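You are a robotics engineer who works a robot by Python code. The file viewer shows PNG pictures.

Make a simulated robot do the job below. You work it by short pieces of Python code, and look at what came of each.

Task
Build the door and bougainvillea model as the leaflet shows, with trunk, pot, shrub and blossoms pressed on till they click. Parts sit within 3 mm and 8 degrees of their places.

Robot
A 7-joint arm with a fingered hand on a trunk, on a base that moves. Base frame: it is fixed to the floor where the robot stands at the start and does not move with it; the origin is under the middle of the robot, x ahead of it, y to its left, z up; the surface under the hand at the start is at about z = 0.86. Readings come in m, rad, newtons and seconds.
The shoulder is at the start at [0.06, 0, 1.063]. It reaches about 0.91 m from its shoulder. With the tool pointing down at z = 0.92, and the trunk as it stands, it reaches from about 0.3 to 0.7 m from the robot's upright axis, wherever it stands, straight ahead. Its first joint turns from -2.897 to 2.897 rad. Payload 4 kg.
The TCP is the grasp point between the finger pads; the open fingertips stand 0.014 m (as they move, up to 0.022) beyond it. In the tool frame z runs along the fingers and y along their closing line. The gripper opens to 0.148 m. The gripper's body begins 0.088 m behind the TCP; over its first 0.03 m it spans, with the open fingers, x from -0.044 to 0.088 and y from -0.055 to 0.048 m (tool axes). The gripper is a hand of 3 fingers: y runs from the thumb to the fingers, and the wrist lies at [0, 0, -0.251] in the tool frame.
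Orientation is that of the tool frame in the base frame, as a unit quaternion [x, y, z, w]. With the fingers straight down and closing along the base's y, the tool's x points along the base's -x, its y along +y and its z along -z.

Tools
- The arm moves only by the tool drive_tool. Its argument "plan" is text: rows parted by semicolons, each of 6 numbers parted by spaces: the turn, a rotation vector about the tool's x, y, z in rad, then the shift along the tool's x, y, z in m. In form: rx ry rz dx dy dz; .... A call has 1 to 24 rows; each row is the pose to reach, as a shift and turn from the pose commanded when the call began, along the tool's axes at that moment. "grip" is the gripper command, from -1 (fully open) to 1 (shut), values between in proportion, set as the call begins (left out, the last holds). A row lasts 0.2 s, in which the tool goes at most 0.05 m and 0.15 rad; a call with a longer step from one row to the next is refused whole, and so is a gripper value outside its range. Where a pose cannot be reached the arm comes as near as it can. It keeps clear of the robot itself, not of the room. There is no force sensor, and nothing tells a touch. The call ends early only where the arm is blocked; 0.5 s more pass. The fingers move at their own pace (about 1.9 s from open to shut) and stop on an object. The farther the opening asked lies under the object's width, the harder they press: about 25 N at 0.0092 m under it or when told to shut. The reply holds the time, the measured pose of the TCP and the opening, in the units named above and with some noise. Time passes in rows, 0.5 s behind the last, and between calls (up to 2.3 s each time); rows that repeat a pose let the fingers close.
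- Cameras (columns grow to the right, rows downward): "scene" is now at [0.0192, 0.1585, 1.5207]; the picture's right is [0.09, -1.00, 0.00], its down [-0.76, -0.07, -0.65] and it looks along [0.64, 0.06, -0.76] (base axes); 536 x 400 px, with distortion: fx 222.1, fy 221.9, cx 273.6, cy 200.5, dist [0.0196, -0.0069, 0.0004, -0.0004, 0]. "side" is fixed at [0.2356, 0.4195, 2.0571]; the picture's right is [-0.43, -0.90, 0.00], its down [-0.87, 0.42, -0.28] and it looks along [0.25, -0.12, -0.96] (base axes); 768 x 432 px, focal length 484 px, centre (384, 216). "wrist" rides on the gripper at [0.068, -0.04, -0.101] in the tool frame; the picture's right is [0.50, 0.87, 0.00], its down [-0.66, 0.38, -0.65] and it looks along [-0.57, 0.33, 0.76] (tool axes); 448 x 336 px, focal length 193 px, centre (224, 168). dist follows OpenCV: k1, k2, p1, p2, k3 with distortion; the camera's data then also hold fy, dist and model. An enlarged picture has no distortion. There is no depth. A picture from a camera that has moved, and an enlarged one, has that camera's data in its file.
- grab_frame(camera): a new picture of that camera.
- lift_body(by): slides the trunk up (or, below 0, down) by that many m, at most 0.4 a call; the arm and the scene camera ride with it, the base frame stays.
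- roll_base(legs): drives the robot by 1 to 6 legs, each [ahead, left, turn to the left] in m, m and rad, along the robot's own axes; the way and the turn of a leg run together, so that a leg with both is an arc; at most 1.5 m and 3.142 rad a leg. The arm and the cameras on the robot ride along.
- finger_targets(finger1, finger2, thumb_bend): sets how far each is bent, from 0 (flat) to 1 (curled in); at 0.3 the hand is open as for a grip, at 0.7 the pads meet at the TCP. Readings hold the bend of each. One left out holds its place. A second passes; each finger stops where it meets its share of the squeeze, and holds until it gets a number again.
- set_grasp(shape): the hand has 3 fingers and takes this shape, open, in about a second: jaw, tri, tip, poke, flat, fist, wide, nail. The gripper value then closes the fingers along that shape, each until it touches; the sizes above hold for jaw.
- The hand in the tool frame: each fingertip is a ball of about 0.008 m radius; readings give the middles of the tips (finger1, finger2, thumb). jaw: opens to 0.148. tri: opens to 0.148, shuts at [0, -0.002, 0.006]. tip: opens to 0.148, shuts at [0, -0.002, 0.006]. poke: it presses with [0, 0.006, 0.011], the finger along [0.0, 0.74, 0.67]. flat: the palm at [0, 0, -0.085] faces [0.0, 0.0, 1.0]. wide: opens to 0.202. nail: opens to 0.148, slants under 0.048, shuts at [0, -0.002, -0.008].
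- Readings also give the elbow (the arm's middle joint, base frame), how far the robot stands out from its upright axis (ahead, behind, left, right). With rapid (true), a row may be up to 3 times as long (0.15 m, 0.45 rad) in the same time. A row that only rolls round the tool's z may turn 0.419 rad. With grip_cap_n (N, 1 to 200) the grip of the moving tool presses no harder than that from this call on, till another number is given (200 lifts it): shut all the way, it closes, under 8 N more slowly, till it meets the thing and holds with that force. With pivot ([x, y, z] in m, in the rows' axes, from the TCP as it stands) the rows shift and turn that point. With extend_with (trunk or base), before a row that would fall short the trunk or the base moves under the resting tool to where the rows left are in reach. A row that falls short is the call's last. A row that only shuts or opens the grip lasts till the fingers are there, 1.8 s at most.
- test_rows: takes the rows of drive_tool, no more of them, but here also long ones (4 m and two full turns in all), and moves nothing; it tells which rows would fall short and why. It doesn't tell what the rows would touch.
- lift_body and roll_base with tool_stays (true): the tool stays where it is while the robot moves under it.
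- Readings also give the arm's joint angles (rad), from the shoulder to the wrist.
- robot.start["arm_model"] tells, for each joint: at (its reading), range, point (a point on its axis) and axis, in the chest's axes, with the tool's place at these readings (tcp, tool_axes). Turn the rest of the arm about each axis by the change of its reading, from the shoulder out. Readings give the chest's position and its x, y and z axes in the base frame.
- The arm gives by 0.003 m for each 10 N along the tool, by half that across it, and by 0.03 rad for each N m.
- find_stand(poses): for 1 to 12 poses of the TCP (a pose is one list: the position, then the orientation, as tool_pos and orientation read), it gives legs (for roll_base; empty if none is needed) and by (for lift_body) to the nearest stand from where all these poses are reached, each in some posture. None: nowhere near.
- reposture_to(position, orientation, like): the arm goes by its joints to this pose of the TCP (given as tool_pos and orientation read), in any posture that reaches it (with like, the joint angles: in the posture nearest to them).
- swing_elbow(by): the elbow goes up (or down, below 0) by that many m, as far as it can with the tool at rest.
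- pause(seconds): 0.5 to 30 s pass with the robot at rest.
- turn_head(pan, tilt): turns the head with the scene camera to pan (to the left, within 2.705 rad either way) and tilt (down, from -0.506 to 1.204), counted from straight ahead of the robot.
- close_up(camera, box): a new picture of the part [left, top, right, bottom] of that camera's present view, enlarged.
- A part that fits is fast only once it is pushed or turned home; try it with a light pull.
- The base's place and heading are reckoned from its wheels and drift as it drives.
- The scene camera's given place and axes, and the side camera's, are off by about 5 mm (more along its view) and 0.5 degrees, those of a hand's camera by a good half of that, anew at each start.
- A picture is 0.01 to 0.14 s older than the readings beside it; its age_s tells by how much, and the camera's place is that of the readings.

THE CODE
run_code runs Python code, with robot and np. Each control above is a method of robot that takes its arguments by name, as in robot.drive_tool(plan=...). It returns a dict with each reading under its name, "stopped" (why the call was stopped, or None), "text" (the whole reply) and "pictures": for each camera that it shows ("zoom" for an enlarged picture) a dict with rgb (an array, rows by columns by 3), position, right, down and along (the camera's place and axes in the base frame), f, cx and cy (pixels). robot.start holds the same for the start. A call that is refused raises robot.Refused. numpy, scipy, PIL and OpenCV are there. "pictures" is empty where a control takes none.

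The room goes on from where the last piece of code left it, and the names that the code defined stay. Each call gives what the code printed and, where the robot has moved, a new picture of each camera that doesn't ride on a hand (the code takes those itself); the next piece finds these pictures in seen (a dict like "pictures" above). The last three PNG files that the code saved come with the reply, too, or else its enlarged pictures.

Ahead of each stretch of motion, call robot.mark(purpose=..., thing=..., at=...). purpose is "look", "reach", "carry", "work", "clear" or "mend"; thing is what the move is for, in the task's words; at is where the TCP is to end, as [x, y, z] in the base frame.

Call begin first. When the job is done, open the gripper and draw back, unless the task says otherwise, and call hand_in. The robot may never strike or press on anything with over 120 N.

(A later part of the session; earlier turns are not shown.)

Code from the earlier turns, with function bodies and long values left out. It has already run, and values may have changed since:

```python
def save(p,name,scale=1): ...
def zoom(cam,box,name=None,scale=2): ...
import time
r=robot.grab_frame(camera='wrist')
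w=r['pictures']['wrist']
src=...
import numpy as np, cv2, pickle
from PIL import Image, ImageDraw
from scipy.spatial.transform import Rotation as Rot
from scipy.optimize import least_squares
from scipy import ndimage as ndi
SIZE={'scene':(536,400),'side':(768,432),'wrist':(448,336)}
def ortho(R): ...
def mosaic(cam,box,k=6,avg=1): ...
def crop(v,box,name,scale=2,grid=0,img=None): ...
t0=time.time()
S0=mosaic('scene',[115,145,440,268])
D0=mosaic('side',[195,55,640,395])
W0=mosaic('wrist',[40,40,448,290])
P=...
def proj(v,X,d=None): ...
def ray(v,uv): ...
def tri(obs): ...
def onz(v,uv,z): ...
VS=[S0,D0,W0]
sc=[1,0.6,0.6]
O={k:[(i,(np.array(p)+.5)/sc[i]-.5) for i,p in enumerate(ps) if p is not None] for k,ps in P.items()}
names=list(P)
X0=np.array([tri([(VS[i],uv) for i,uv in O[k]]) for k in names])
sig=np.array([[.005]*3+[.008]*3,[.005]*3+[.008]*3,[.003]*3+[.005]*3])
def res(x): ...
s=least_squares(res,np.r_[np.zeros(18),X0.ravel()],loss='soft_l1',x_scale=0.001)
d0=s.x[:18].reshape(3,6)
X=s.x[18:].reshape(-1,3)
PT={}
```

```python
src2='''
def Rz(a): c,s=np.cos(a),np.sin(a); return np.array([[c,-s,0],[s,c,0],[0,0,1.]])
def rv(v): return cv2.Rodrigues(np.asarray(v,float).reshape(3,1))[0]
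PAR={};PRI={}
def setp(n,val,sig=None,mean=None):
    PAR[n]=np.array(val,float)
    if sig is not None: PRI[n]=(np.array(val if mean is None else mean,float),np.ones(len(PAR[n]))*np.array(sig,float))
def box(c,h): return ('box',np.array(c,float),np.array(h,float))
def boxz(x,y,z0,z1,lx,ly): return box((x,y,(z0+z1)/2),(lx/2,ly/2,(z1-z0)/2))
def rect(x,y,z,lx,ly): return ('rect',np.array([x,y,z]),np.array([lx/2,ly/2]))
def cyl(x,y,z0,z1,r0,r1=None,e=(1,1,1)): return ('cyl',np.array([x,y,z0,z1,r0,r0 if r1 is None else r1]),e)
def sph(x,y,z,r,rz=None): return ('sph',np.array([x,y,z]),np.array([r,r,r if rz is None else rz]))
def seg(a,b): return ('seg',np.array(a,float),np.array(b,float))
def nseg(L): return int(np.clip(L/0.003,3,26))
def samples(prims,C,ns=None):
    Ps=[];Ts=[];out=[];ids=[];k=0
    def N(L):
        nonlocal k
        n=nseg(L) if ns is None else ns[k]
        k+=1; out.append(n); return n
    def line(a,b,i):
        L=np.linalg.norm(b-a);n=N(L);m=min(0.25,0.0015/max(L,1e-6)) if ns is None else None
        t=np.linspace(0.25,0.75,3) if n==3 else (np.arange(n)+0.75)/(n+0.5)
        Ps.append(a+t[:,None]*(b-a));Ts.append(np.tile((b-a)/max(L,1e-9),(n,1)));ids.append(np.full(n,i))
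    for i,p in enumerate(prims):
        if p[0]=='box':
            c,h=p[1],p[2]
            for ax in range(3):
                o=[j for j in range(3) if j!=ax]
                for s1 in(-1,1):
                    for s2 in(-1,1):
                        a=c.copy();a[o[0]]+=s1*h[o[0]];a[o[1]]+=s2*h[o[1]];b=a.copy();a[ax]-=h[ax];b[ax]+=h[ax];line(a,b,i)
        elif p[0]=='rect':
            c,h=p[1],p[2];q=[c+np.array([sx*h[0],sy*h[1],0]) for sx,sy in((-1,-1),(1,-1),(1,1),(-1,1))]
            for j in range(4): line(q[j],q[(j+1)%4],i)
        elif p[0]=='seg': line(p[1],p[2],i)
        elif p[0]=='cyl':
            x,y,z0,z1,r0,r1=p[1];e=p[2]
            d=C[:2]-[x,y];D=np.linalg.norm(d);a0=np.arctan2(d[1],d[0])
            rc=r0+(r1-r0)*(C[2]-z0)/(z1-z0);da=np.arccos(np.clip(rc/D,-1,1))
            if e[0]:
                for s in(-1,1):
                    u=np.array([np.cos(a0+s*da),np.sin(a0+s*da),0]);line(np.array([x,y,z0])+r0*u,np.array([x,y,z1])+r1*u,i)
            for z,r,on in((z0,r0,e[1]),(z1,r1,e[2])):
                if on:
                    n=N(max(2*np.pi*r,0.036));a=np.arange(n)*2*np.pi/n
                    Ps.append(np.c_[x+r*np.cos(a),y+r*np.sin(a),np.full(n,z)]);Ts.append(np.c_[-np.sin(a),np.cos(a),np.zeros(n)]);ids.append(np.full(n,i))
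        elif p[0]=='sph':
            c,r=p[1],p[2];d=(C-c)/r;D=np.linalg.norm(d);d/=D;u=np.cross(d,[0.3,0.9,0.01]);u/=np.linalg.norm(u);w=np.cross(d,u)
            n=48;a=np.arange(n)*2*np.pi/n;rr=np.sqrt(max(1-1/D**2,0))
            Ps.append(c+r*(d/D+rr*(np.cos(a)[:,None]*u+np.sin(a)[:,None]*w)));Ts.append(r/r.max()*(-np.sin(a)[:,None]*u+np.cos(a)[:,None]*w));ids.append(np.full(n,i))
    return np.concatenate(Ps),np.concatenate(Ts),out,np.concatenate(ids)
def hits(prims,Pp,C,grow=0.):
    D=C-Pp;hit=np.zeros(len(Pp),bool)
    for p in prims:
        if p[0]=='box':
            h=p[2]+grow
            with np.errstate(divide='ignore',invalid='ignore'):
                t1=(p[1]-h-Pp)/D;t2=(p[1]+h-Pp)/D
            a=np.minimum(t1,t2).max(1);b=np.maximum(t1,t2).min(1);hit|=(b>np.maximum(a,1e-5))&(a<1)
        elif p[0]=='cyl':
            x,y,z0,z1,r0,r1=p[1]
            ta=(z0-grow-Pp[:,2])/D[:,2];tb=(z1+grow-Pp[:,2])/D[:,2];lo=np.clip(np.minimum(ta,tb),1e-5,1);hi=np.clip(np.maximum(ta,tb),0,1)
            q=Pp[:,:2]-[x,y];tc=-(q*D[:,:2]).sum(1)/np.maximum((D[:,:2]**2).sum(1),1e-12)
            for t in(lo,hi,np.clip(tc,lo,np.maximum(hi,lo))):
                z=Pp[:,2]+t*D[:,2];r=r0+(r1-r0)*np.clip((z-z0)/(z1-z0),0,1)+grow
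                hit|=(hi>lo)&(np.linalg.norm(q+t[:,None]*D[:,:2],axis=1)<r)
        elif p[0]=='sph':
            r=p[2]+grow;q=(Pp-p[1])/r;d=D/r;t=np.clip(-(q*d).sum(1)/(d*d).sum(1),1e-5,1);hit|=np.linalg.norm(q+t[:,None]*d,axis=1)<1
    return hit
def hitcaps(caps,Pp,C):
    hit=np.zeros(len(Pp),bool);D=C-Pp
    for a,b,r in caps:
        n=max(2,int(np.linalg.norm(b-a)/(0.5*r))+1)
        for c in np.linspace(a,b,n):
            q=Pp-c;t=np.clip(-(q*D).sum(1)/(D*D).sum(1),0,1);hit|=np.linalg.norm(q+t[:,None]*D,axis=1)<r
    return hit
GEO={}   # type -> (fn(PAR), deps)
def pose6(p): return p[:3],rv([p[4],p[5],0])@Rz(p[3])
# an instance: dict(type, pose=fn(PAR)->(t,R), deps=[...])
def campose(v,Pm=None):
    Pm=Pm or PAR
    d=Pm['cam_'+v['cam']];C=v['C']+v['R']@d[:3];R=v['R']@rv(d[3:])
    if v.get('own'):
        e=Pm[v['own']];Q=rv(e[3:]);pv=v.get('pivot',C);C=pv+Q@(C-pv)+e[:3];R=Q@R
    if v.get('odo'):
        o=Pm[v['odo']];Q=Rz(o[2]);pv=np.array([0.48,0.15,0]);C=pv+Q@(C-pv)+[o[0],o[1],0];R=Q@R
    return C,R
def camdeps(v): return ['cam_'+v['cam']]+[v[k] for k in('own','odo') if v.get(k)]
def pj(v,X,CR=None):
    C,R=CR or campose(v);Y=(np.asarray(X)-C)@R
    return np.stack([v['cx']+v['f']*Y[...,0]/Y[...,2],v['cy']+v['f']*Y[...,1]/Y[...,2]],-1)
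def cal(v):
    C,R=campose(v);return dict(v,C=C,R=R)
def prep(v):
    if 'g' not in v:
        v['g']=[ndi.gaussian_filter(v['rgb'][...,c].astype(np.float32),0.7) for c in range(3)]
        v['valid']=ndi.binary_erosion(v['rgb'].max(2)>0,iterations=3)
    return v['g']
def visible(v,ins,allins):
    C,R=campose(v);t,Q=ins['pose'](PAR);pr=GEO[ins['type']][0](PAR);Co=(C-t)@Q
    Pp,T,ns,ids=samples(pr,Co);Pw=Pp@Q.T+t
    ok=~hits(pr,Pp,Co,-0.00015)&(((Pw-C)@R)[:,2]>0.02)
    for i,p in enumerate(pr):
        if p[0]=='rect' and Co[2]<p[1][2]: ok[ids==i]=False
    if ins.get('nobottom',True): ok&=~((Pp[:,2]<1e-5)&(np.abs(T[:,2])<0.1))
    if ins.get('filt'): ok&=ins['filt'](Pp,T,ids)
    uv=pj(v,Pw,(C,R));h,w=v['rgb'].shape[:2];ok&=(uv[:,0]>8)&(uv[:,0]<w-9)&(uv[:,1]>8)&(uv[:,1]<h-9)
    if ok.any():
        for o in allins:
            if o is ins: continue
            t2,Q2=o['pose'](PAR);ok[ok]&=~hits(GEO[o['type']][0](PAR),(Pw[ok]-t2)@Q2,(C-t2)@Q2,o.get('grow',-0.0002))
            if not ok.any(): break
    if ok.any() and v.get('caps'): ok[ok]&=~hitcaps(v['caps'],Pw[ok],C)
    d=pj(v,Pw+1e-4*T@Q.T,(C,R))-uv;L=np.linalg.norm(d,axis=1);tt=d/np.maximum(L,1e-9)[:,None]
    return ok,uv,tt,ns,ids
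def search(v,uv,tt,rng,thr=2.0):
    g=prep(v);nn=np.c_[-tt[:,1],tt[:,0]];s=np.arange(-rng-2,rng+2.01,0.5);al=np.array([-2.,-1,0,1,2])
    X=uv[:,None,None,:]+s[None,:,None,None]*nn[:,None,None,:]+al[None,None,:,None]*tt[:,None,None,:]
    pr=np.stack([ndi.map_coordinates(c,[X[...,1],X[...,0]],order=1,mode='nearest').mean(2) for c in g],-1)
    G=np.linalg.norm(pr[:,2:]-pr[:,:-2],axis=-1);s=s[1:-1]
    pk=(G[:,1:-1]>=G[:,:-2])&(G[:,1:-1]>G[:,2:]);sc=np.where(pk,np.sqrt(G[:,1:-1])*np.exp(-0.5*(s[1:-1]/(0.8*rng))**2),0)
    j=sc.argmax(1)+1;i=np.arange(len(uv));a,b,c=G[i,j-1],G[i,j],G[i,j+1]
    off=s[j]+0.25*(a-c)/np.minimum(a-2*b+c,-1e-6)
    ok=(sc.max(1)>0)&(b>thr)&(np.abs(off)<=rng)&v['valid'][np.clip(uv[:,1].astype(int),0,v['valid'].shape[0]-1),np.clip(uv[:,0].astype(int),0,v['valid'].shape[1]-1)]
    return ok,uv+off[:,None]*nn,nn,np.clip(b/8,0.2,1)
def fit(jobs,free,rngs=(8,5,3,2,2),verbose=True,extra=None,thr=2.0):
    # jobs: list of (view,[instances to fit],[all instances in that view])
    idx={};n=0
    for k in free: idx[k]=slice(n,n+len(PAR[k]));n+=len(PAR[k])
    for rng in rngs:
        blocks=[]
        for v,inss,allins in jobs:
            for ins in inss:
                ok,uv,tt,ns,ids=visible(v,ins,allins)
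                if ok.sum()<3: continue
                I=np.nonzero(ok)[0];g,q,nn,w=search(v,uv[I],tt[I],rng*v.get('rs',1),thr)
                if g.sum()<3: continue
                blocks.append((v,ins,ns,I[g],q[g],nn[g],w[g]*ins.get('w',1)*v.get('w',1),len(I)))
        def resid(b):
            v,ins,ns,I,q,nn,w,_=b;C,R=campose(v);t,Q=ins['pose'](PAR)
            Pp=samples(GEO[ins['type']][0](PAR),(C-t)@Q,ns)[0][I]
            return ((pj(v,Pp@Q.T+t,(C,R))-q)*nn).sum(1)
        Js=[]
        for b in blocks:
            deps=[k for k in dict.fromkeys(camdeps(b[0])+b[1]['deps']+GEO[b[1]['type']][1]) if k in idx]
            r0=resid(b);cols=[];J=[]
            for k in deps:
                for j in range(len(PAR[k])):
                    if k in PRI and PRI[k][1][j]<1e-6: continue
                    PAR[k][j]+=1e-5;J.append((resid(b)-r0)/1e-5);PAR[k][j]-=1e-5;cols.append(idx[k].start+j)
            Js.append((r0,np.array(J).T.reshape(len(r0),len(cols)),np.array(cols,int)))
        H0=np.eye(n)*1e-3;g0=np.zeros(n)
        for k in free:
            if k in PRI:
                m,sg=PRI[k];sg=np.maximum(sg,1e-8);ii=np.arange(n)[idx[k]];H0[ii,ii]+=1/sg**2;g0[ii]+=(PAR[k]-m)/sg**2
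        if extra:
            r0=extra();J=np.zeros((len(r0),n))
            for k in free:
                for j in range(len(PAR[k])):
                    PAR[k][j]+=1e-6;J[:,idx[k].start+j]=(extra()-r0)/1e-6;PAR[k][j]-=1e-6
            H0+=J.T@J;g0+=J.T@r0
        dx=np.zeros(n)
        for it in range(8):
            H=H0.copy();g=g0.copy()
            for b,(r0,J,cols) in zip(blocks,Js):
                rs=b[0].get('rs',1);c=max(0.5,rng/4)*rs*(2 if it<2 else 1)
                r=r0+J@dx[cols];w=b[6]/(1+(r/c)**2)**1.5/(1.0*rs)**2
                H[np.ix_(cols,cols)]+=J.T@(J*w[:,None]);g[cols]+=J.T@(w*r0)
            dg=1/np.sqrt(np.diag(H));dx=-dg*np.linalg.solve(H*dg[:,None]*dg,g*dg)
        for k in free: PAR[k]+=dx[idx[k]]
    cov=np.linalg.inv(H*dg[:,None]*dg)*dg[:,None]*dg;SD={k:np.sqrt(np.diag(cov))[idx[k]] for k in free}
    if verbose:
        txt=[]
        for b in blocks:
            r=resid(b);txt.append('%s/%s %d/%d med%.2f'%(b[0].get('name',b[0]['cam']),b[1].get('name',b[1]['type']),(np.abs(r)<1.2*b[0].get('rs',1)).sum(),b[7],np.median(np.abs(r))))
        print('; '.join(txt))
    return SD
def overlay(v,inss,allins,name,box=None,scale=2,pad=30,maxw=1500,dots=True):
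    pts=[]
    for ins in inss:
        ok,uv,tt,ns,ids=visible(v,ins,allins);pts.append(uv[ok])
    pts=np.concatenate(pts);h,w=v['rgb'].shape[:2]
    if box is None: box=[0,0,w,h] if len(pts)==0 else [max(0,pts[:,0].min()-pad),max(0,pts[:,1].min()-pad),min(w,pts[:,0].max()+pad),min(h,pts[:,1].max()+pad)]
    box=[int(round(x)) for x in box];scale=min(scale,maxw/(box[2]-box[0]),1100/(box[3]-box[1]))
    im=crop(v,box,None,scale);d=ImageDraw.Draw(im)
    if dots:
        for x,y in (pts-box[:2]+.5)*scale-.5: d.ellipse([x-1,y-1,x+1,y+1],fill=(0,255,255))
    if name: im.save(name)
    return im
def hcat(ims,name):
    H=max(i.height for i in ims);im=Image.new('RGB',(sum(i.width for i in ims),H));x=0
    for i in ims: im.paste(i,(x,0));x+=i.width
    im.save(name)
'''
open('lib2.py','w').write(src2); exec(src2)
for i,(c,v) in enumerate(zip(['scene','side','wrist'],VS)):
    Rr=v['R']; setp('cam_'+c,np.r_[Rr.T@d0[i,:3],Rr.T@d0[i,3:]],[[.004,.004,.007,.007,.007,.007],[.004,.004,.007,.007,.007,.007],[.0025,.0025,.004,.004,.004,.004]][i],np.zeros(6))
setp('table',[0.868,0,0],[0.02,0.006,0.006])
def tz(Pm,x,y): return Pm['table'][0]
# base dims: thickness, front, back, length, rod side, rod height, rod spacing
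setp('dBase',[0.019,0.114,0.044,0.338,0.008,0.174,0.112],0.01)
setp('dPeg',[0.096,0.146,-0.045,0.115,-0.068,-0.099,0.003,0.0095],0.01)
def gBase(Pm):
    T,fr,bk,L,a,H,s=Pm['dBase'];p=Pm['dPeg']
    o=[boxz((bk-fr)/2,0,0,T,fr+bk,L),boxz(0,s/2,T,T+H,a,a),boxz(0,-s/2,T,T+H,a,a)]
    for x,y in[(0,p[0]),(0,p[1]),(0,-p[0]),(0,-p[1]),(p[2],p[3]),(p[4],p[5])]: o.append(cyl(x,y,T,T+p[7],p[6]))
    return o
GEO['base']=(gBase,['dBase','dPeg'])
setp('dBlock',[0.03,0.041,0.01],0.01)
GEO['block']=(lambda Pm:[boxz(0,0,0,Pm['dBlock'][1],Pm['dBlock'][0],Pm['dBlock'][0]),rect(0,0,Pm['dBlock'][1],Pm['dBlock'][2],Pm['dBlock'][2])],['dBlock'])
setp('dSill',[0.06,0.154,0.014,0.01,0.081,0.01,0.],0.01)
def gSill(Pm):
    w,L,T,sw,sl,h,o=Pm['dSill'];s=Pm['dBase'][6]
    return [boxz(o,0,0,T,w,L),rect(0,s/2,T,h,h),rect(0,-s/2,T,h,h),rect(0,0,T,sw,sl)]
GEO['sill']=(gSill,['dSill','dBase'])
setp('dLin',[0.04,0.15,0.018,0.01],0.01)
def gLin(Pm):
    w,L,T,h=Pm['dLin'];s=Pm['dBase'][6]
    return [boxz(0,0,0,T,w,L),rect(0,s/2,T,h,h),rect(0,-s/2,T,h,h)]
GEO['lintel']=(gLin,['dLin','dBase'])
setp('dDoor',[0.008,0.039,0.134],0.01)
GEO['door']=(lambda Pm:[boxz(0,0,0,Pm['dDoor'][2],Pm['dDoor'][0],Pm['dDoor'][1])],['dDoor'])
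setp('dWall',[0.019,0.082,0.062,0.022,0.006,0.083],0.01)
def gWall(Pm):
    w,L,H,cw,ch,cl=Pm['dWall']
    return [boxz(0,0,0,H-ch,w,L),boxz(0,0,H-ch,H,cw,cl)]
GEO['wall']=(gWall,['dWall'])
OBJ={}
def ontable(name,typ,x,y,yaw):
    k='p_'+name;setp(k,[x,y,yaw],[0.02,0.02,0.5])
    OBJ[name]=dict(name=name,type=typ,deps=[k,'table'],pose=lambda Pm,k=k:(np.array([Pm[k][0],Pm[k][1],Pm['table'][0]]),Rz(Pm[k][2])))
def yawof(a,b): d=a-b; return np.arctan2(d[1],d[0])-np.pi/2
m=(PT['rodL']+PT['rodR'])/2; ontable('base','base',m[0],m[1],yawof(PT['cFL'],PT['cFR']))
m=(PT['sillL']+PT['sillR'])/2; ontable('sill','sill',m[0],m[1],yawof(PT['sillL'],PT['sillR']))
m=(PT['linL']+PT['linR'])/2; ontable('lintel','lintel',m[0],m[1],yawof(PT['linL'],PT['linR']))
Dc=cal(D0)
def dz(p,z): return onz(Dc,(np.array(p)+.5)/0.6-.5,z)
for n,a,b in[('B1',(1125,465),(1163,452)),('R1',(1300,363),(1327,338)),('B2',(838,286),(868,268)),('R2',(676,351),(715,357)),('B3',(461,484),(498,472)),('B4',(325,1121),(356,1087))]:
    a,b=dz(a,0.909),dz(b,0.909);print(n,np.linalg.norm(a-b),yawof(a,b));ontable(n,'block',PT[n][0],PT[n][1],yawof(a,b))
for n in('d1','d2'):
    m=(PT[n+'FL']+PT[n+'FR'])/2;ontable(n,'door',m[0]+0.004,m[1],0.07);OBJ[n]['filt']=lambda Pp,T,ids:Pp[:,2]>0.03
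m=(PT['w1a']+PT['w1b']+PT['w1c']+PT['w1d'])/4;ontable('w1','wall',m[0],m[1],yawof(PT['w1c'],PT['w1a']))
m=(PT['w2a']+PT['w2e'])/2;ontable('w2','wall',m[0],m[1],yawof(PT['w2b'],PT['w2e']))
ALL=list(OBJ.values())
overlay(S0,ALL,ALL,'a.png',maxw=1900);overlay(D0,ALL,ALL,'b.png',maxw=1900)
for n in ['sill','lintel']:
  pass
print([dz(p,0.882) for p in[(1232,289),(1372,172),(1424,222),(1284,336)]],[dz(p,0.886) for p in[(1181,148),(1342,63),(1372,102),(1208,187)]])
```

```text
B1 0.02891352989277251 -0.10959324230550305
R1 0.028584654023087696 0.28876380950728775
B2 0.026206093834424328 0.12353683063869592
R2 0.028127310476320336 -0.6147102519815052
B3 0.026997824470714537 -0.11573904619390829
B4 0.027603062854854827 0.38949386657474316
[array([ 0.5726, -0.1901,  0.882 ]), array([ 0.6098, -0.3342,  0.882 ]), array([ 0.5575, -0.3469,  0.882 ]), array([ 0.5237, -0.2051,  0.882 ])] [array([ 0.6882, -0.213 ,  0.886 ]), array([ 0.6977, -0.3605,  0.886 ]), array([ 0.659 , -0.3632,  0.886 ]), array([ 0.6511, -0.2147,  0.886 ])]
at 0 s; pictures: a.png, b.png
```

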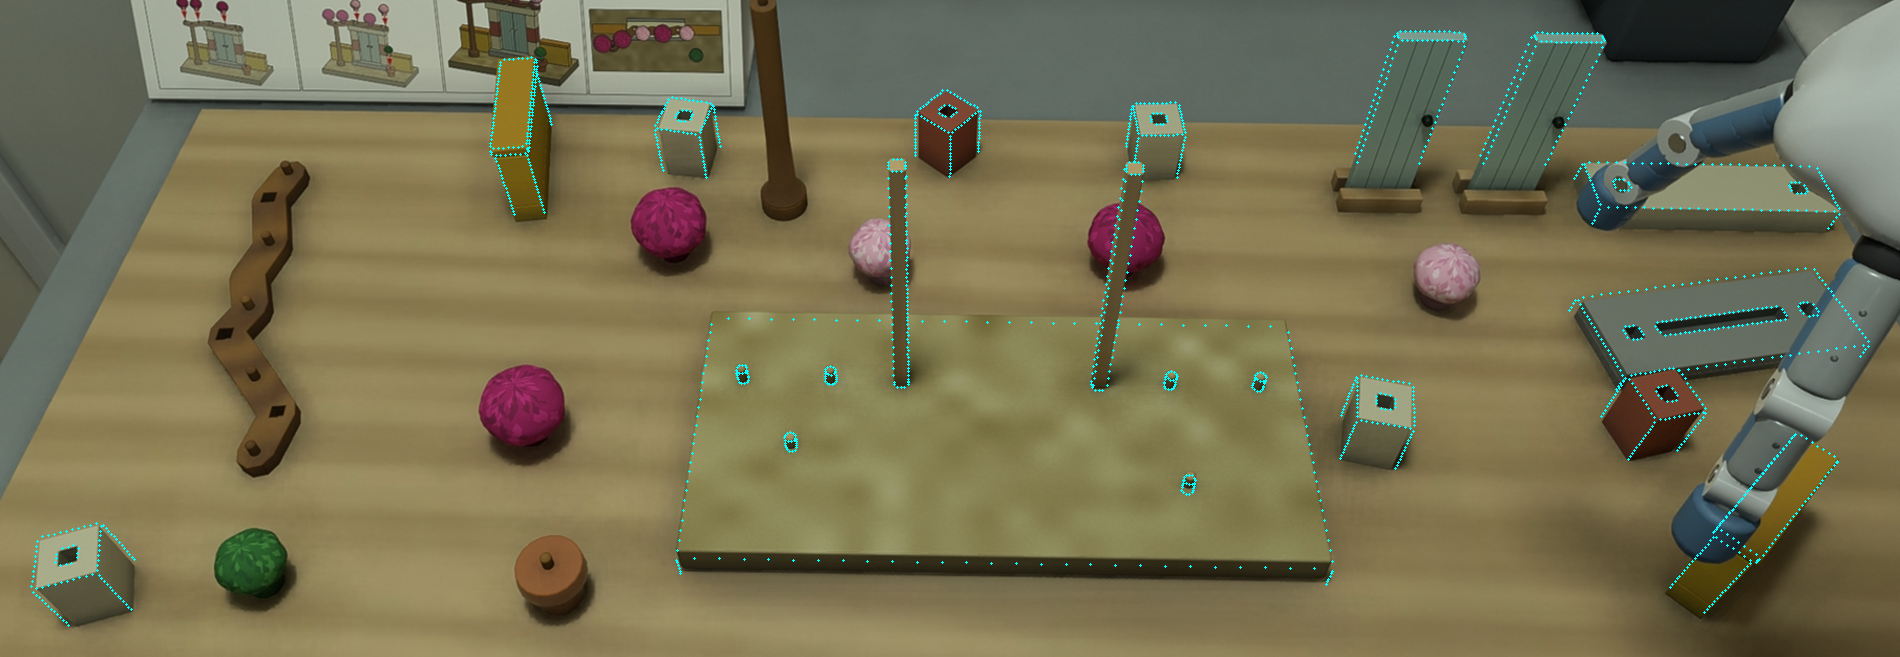

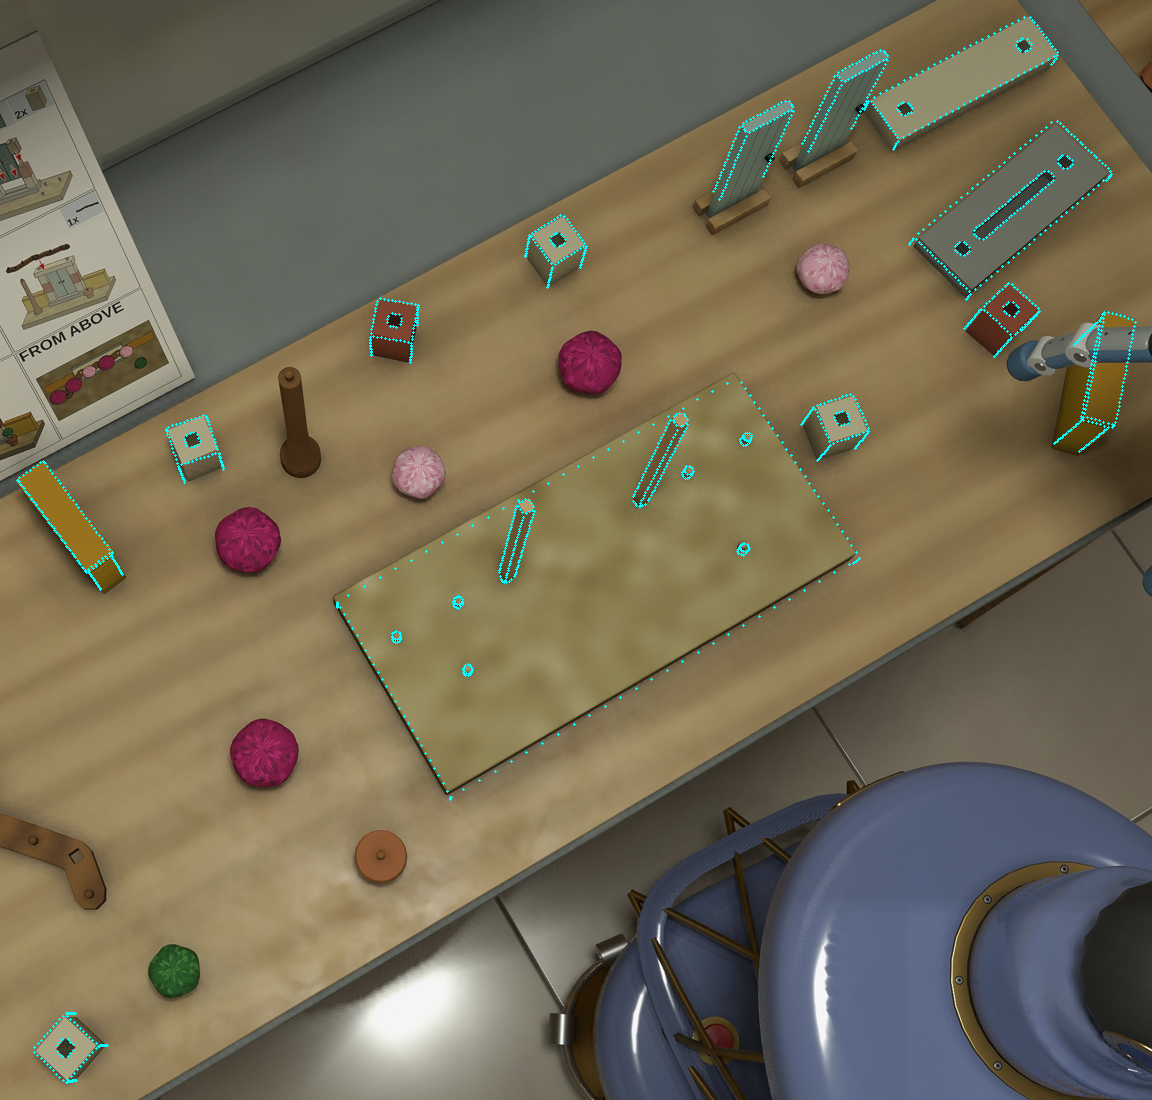

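```python
Sc,Dc,Wc=cal(S0),cal(D0),cal(W0)
st=robot.start;tp=np.array(st['tool_pos']);Rt=Rot.from_quat(st['orientation']).as_matrix()
def tt_(s,d,w=None):
    o=[(Sc,s),(Dc,(np.array(d)+.5)/.6-.5)]
    X=tri(o);L=Rt.T@(X-tp);return L,np.hypot(L[0],L[1]),np.degrees(np.arctan2(L[1],L[0]))
for n,s_,d_ in[('f2 knuckle disc',(1655,198),(1394,411)),('f2 distal disc',(1599,238),(1352,423)),('f2 tip',(1585,255),(1338,415)),('f2 root',(1760,162),(1472,398)),('f1 kn',(1738,437),(1507,582)),('f1 dist',(1690,517),(1481,621)),('f1 tip',(1688,568),(1478,640)),('f1 root',(1858,310),(1551,520))]: print(n,tt_(s_,d_))
for p,z in[((852,1100),0.08),((900,1015),0.08),((895,1190),0.08),((1030,875),0.3),((935,962),0.3),((945,980),0.35),((1065,1050),0.85),((1270,827),0.85),((1110,900),0.85)]: print(p,z,dz(p,z))
print('table edge',dz((420,1190),0.865),dz((1520,530),0.865))
s=zoom('side',[400,270,620,432],'a.png',1.5)
s=zoom('side',[560,100,768,260],'b.png',1.5)
s=zoom('scene',[370,80,536,260],'c.png',2)
```

```text
f2 knuckle disc (array([-0.0566,  0.0418, -0.0431]), np.float64(0.07039724437951612), np.float64(143.57443644931274))
f2 distal disc (array([-0.0659,  0.0484, -0.0116]), np.float64(0.08172611817438444), np.float64(143.7160261381037))
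f2 tip (array([-0.0769,  0.0428,  0.0091]), np.float64(0.08803823864912112), np.float64(150.9316408162508))
f2 root (array([-0.0396,  0.024 , -0.0788]), np.float64(0.04628244425362069), np.float64(148.8013869661235))
f1 kn (array([ 0.0498,  0.0403, -0.041 ]), np.float64(0.06410971934944311), np.float64(38.98634662544083))
f1 dist (array([ 0.061 ,  0.0461, -0.0099]), np.float64(0.07642700441669234), np.float64(37.08446113805186))
f1 tip (array([0.0689, 0.0418, 0.0094]), np.float64(0.08055990841009107), np.float64(31.24758372233421))
f1 root (array([ 0.0345,  0.0252, -0.0865]), np.float64(0.04273079064517273), np.float64(36.06401287012742))
(852, 1100) 0.08 [0.1459 0.2605 0.08  ]
(900, 1015) 0.08 [0.2026 0.1717 0.08  ]
(895, 1190) 0.08 [0.0437 0.2614 0.08  ]
(1030, 875) 0.3 [0.271  0.0189 0.3   ]
(935, 962) 0.3 [0.2371 0.1445 0.3   ]
(945, 980) 0.35 [0.2183 0.1516 0.35  ]
(1065, 1050) 0.85 [0.1506 0.1791 0.85  ]
(1270, 827) 0.85 [ 0.2192 -0.0215  0.85  ]
(1110, 900) 0.85 [0.2238 0.1029 0.85  ]
table edge [0.2564 0.6002 0.865 ] [ 0.3247 -0.2878  0.865 ]
at 0 s; pictures: a.png, b.png, c.png
```

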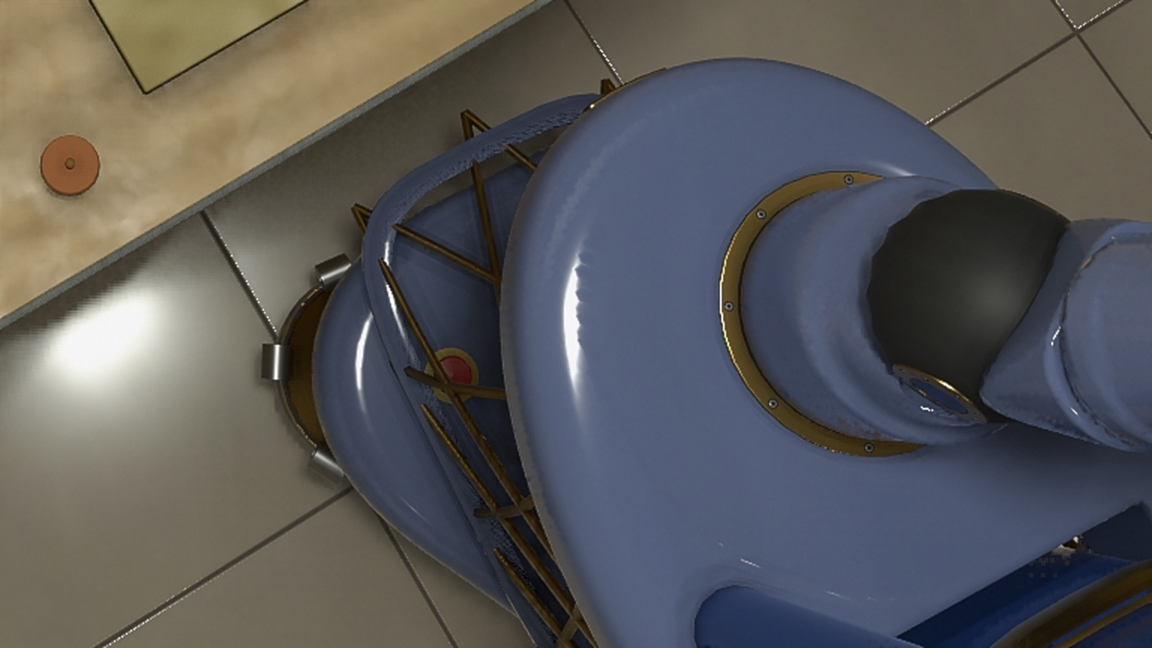

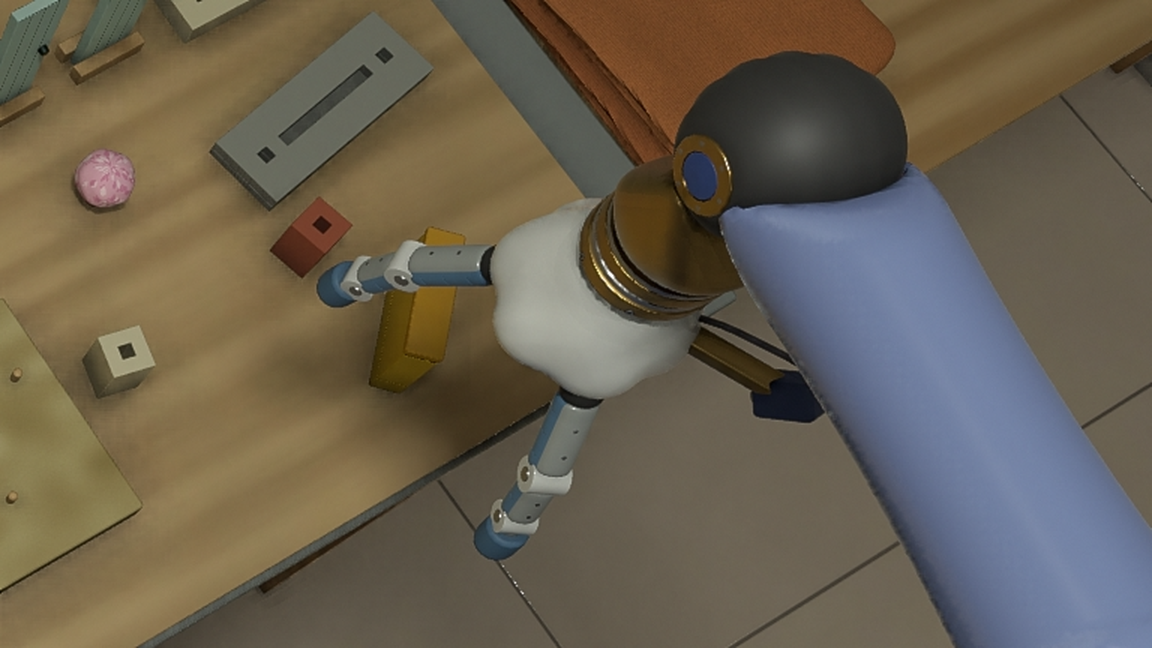

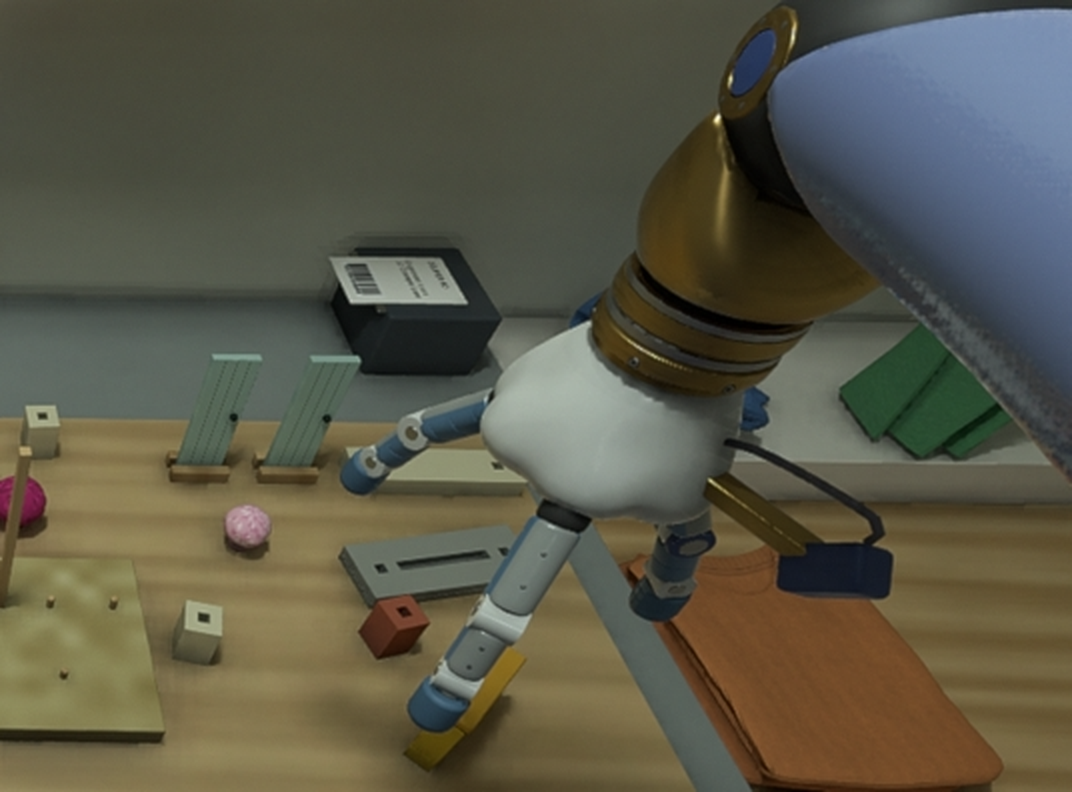

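```python
def handcaps(tp,Rt,tips,grow=0.003):
    caps=[]
    for tip,a in zip(tips,np.radians([30,150,-90])):
        tip=np.array(tip);root=np.array([0.045*np.cos(a),0.045*np.sin(a),-0.085]);u=np.array([np.cos(a),np.sin(a),0])
        kn=(root+tip)/2+0.004*u
        caps+=[(root,kn,0.011+grow),(kn,tip,0.0095+grow)]
    caps=[(tp+Rt@a,tp+Rt@b,r) for a,b,r in caps]
    return caps,[(tp+Rt@np.array([0,0,-0.115]),tp+Rt@np.array([0,0,-0.27]),0.058),(tp+Rt@np.array([0.04,-0.023,-0.125]),tp+Rt@np.array([0.07,-0.04,-0.11]),0.022)]
c1,c2=handcaps(tp,Rt,st['fingertips'],0.006)
S0['caps']=c1+c2;D0['caps']=c1+c2;W0['caps']=handcaps(tp,Rt,st['fingertips'],0.003)[0]
S0['name']='S0';D0['name']='D0';W0['name']='W0'
PAR['dBase'][1:3]=[0.109,0.0485];PAR['dBlock'][0]=0.028;PAR['dSill'][:2]=[0.053,0.148];PAR['dLin'][:2]=[0.038,0.148];PAR['dWall'][[0,3]]=[0.018,0.021]
OBJ['w2']['w']=1
PAR['p_w2'][:2]+=[-0.005,-0.003]
free=['cam_scene','cam_side','cam_wrist','table','dBase','dPeg','dBlock','dSill','dLin','dDoor','dWall']+['p_'+n for n in OBJ]
t0=time.time()
SD=fit([(v,ALL,ALL) for v in VS],free,rngs=(7,5,4,3,2,2))
print(time.time()-t0)
for k in free: print(k,PAR[k]*1000,SD[k]*1000)
overlay(S0,ALL,ALL,'a.png',box=[1000,60,1917,680]);overlay(D0,ALL,ALL,'b.png',box=[1600,50,2500,900]);overlay(W0,ALL,ALL,'c.png',box=[300,50,1800,1300])
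```

```text
S0/base 377/451 med0.40; S0/sill 137/137 med0.06; S0/lintel 20/20 med0.11; S0/B1 86/87 med0.15; S0/R1 87/87 med0.16; S0/B2 81/82 med0.12; S0/R2 87/87 med0.14; S0/B3 85/87 med0.07; S0/B4 86/87 med0.17; S0/d1 92/92 med0.21; S0/d2 89/92 med0.28; S0/w1 199/201 med0.15; S0/w2 21/94 med0.43; D0/base 385/454 med0.19; D0/sill 182/182 med0.07; D0/lintel 115/117 med0.03; D0/B1 85/87 med0.18; D0/R1 86/88 med0.39; D0/B2 86/87 med0.19; D0/R2 84/87 med0.20; D0/B3 80/88 med0.15; D0/B4 79/87 med0.12; D0/d1 91/92 med0.11; D0/d2 87/92 med0.26; D0/w1 186/196 med0.15; D0/w2 29/116 med0.64; W0/base 291/320 med0.27; W0/sill 70/70 med0.10; W0/lintel 24/26 med0.05; W0/B1 85/87 med0.16; W0/R1 87/87 med0.30; W0/B2 37/38 med0.27; W0/R2 86/87 med0.17; W0/B3 71/87 med0.18; W0/B4 17/17 med0.09; W0/d1 81/92 med0.26; W0/d2 67/77 med0.19; W0/w1 10/10 med0.09; W0/w2 66/176 med0.44
9.46454405784607
cam_scene [ 0.776   0.3953 -4.7602 -5.527   2.3381  0.5862] [2.0413 1.9597 3.2316 0.5089 1.841  2.1535]
cam_side [-3.4608 -3.4859  4.7101  1.2294  1.6212  0.157 ] [2.6016 2.0768 4.7297 0.5036 0.8518 2.7056]
cam_wrist [ 0.5709 -0.7477 -1.0896  6.4363  3.4234 -1.1524] [1.9676 2.0643 2.8119 0.5154 1.8587 2.1442]
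table [868.3217   0.       0.    ] [5.1539 6.     6.    ]
dBase [ 19.9676 109.6999  48.4884 338.6561   7.3701 173.9853 111.6226] [4.01   0.5654 0.2707 1.7329 0.0532 0.9096 0.5741]
dPeg [ 95.7593 145.6435 -43.828  114.8047 -64.6864 -99.5773   2.8727  11.136 ] [0.4952 0.7486 0.2772 0.6036 0.3513 0.5238 0.0369 0.1792]
dBlock [27.6279 40.6541  9.0293] [0.1448 4.0041 0.09  ]
dSill [ 55.3725 149.0981  13.8594   9.1025  81.1169   9.006   -0.0585] [0.2995 0.7771 4.0121 0.1088 0.5053 0.1635 0.0655]
dLin [ 39.5834 149.293   17.6784   9.0274] [0.2368 0.7871 4.0157 0.2059]
dDoor [  7.0312  39.7687 134.1501] [0.0942 0.222  4.0186]
dWall [19.9746 85.4911 61.7708 23.2726  0.0593 85.4638] [0.1491 0.4764 4.0077 0.1392 0.2133 0.4628]
p_base [474.9236 155.1797  74.3408] [2.2885 2.0741 2.829 ]
p_sill [ 564.208  -269.3983  253.12  ] [2.6943 2.5433 2.9501]
p_lintel [ 672.8121 -289.7538   65.3146] [3.0495 2.725  3.0481]
p_B1 [ 466.5893  -53.868  -154.8044] [2.2915 1.9916 4.9543]
p_R1 [ 486.5656 -207.4704  325.7713] [2.4401 2.2982 4.5433]
p_B2 [678.6152  64.5296 115.9157] [2.8673 2.2455 5.5214]
p_R2 [ 673.3209  200.5925 -663.5519] [2.8617 2.4151 5.0584]
p_B3 [653.2663 370.0905 -21.9491] [2.8841 2.8418 5.4586]
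p_B4 [310.7804 611.304  418.2039] [2.602  3.5145 6.4987]
p_d1 [662.5893 -80.8316  70.8449] [2.8506 2.2609 4.6449]
p_d2 [ 668.4211 -160.2819   68.7078] [2.9188 2.3923 4.936 ]
p_w1 [  632.7833   473.0434 -1342.8182] [2.9138 3.1791 3.013 ]
p_w2 [ 407.7873 -237.5771  845.9825] [2.3298 2.3317 3.7507]
at 0 s; pictures: a.png, b.png, c.png
```

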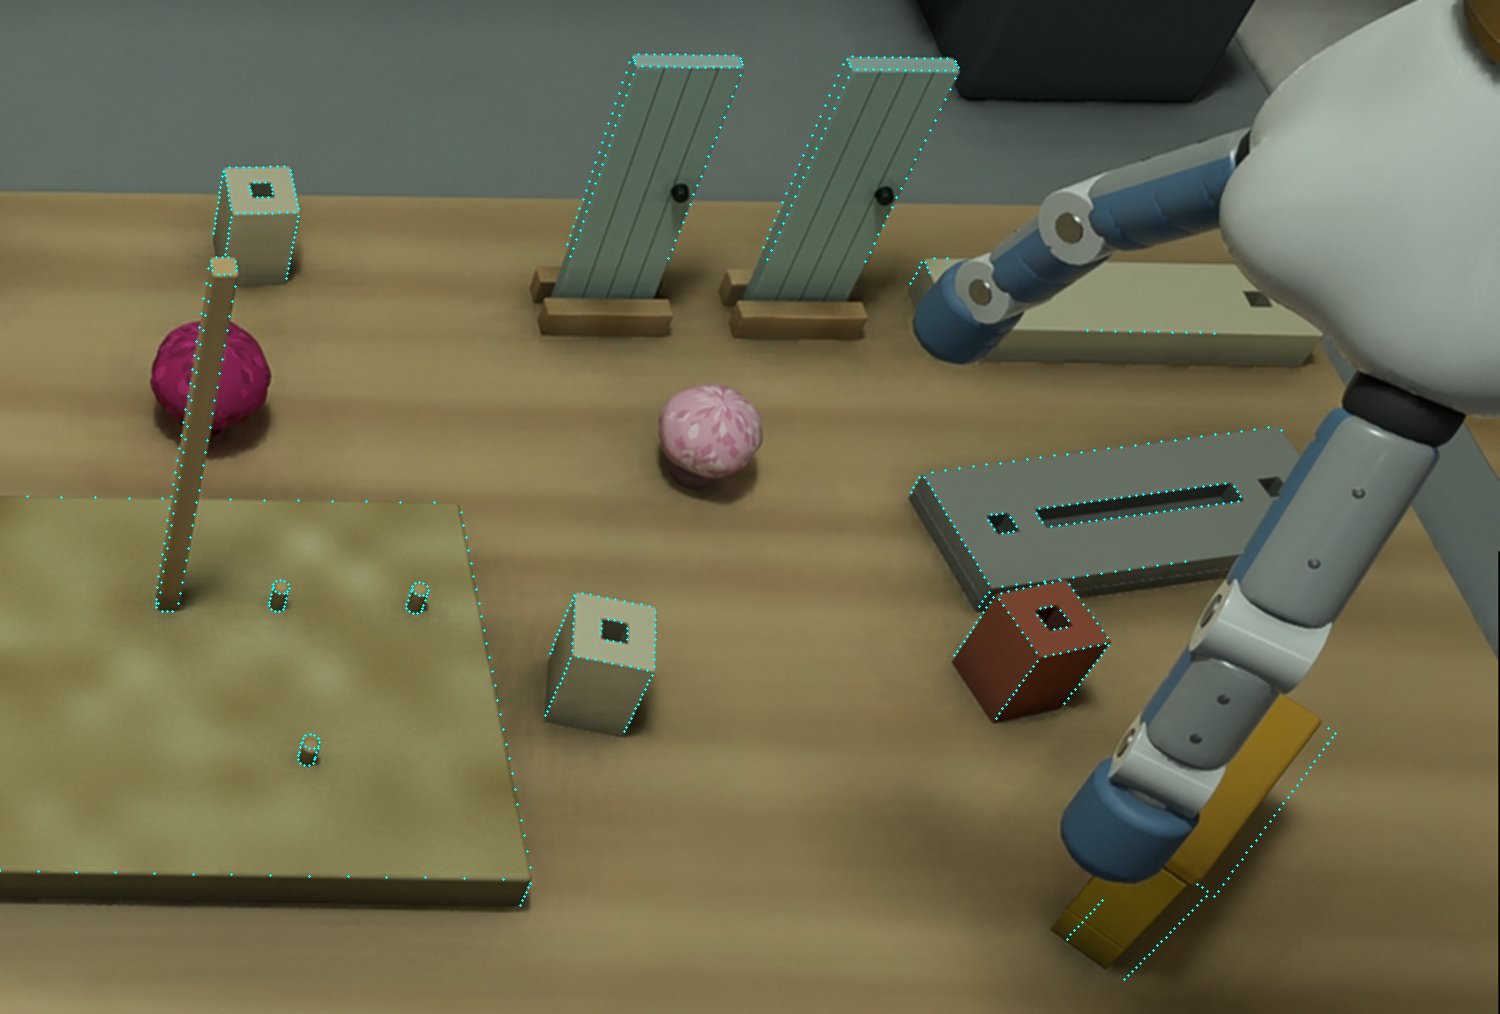

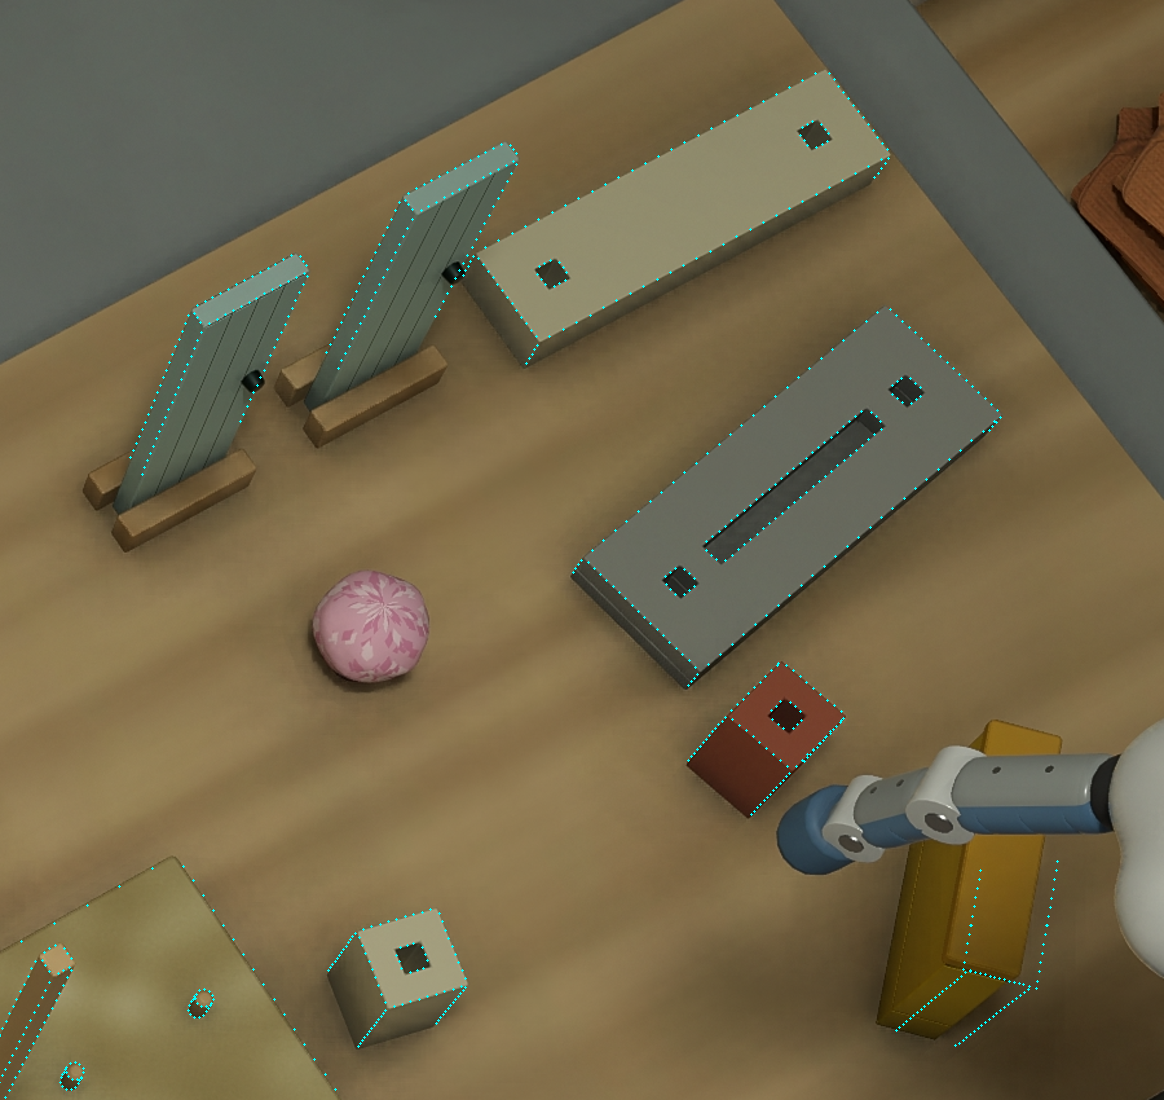

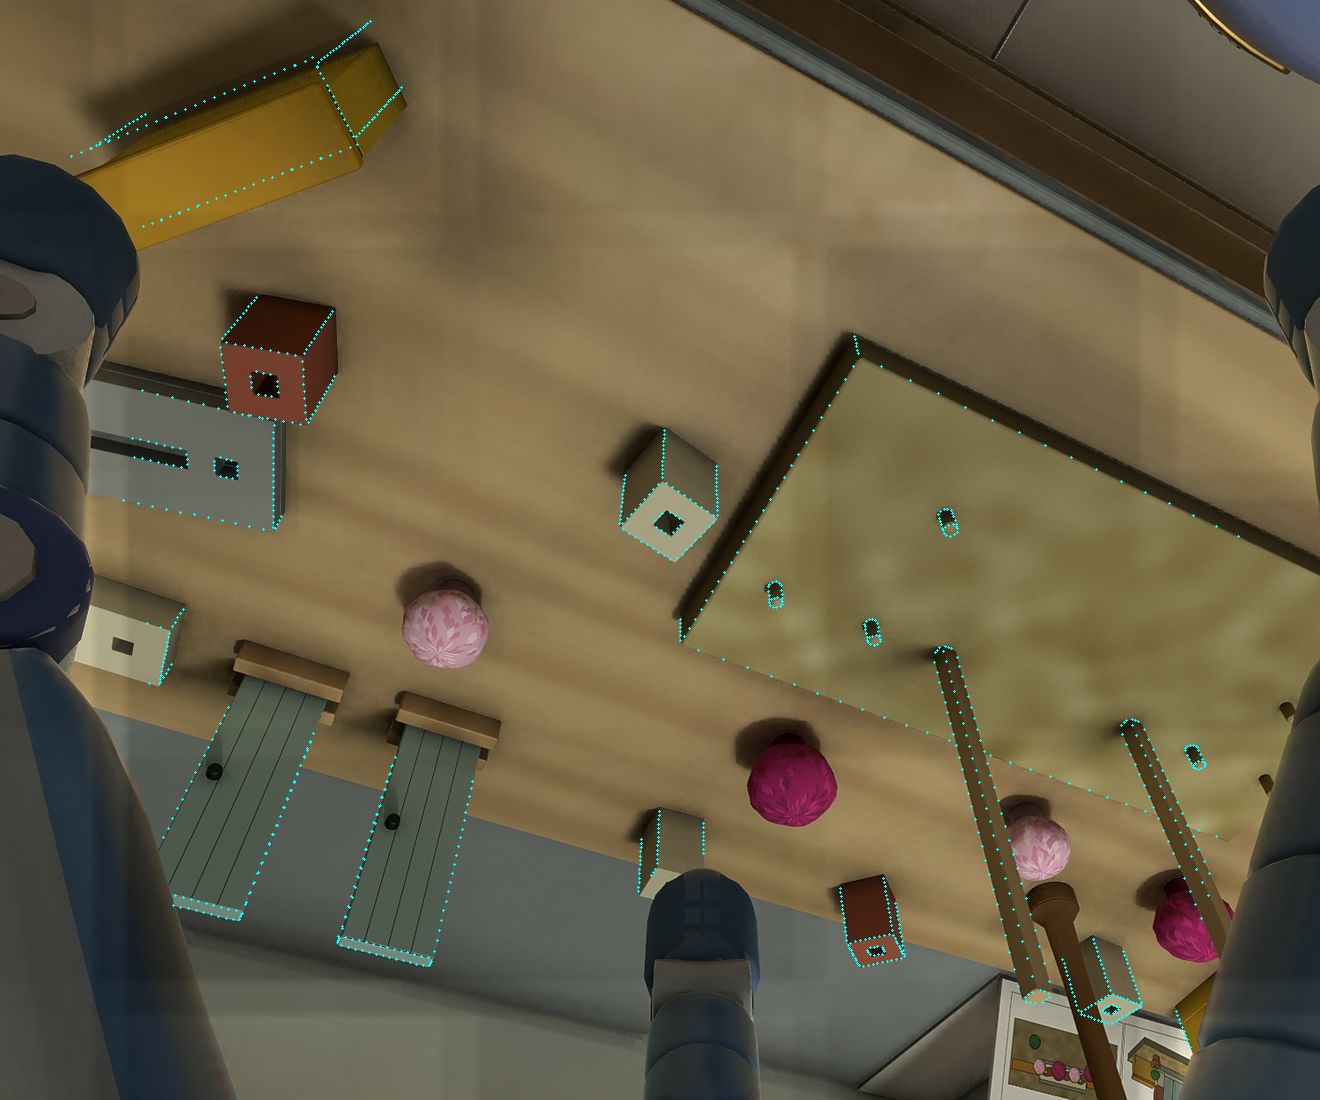

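```python
PAR['p_w2'][:]=[0.4135,-0.2345,0.846];PAR['dWall'][[3,4]]=[0.023,0.005];PRI['dWall'][1][4]=0.001
for o in ALL: o['nobottom']=False
SD=fit([(v,[OBJ['w2']],ALL) for v in VS],['p_w2'],rngs=(15,10,6,3))
SD=fit([(v,ALL,ALL) for v in VS],free,rngs=(4,3,2,2),verbose=False)
for k in free: print(k,PAR[k]*1000,SD[k]*1000)
hcat([crop(S0,[750,40,850,290],None,4),crop(S0,[530,550,640,670],None,4),crop(S0,[240,550,350,660],None,4)],'a.png')
hcat([crop(S0,[500,100,600,290],None,4),crop(S0,[1630,470,1820,670],None,4),crop(S0,[1385,280,1485,380],None,4)],'b.png')
hcat([crop(W0,[1440,1030,1640,1430],None,2.5),crop(W0,[2240,850,2438,1000],None,3),crop(W0,[620,70,800,280],None,3)],'c.png')
```

```text
S0/w2 31/39 med0.22; D0/w2 102/122 med0.44; W0/w2 150/180 med0.47
cam_scene [ 0.8841  0.303  -4.8859 -5.3998  2.0512  0.8824] [2.0382 1.9515 3.2302 0.4389 1.8357 2.1514]
cam_side [-3.2211 -3.5498  4.4722  1.1975  1.284   0.4295] [2.5943 2.0668 4.7218 0.4454 0.8382 2.7039]
cam_wrist [ 0.6519 -0.8096 -1.0581  5.9671  3.5099 -1.0258] [1.9652 2.0611 2.8108 0.3777 1.8485 2.1346]
table [866.937   0.      0.   ] [3.5349 6.     6.    ]
dBase [ 21.5165 109.6881  48.5072 338.5816   7.3694 173.9248 111.6197] [0.1713 0.5616 0.2668 1.7265 0.0531 0.9009 0.5717]
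dPeg [ 95.7676 145.6231 -43.8513 114.8353 -64.6656 -99.618    2.8926  11.1677] [0.4928 0.7452 0.2769 0.6013 0.349  0.522  0.036  0.1742]
dBlock [27.6258 42.2391  9.0348] [0.1437 0.2283 0.0892]
dSill [ 55.3944 149.007   15.3776   9.101   81.0927   9.0111  -0.0673] [0.2955 0.772  0.1386 0.1087 0.5026 0.1635 0.0622]
dLin [ 39.6082 149.2041  19.3595   9.0253] [0.2298 0.7802 0.1975 0.2083]
dDoor [  7.0254  39.745  135.675 ] [0.0942 0.2207 0.7026]
dWall [19.94   85.4988 63.7317 23.0816  5.4963 85.5889] [0.1201 0.4825 0.3754 0.1299 0.1975 0.4706]
p_base [474.9484 155.297   74.1084] [2.2845 2.0721 2.8264]
p_sill [ 564.1369 -269.1827  252.8341] [2.6867 2.5368 2.9191]
p_lintel [ 672.6489 -289.4521   65.0661] [3.0381 2.7166 2.9854]
p_B1 [ 466.5627  -53.7172 -154.4608] [2.2871 1.9897 4.6902]
p_R1 [ 486.4865 -207.2631  325.5966] [2.4349 2.2933 4.2535]
p_B2 [678.5795  64.6639 117.8398] [2.858  2.2437 5.2817]
p_R2 [ 673.3669  200.7261 -664.0221] [2.8532 2.4123 4.7907]
p_B3 [653.366  370.2455 -23.0127] [2.8766 2.8359 5.188 ]
p_B4 [310.8841 611.5405 416.9207] [2.5999 3.5029 5.7197]
p_d1 [662.541  -80.6876  70.2157] [2.8423 2.2591 4.663 ]
p_d2 [ 668.3459 -160.1379   67.8212] [2.9099 2.3893 4.9139]
p_w1 [  632.8027   473.162  -1343.0991] [2.9078 3.171  3.0387]
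p_w2 [ 413.0617 -234.4908  841.4666] [2.3307 2.319  2.9538]
at 0 s; pictures: a.png, b.png, c.png
```

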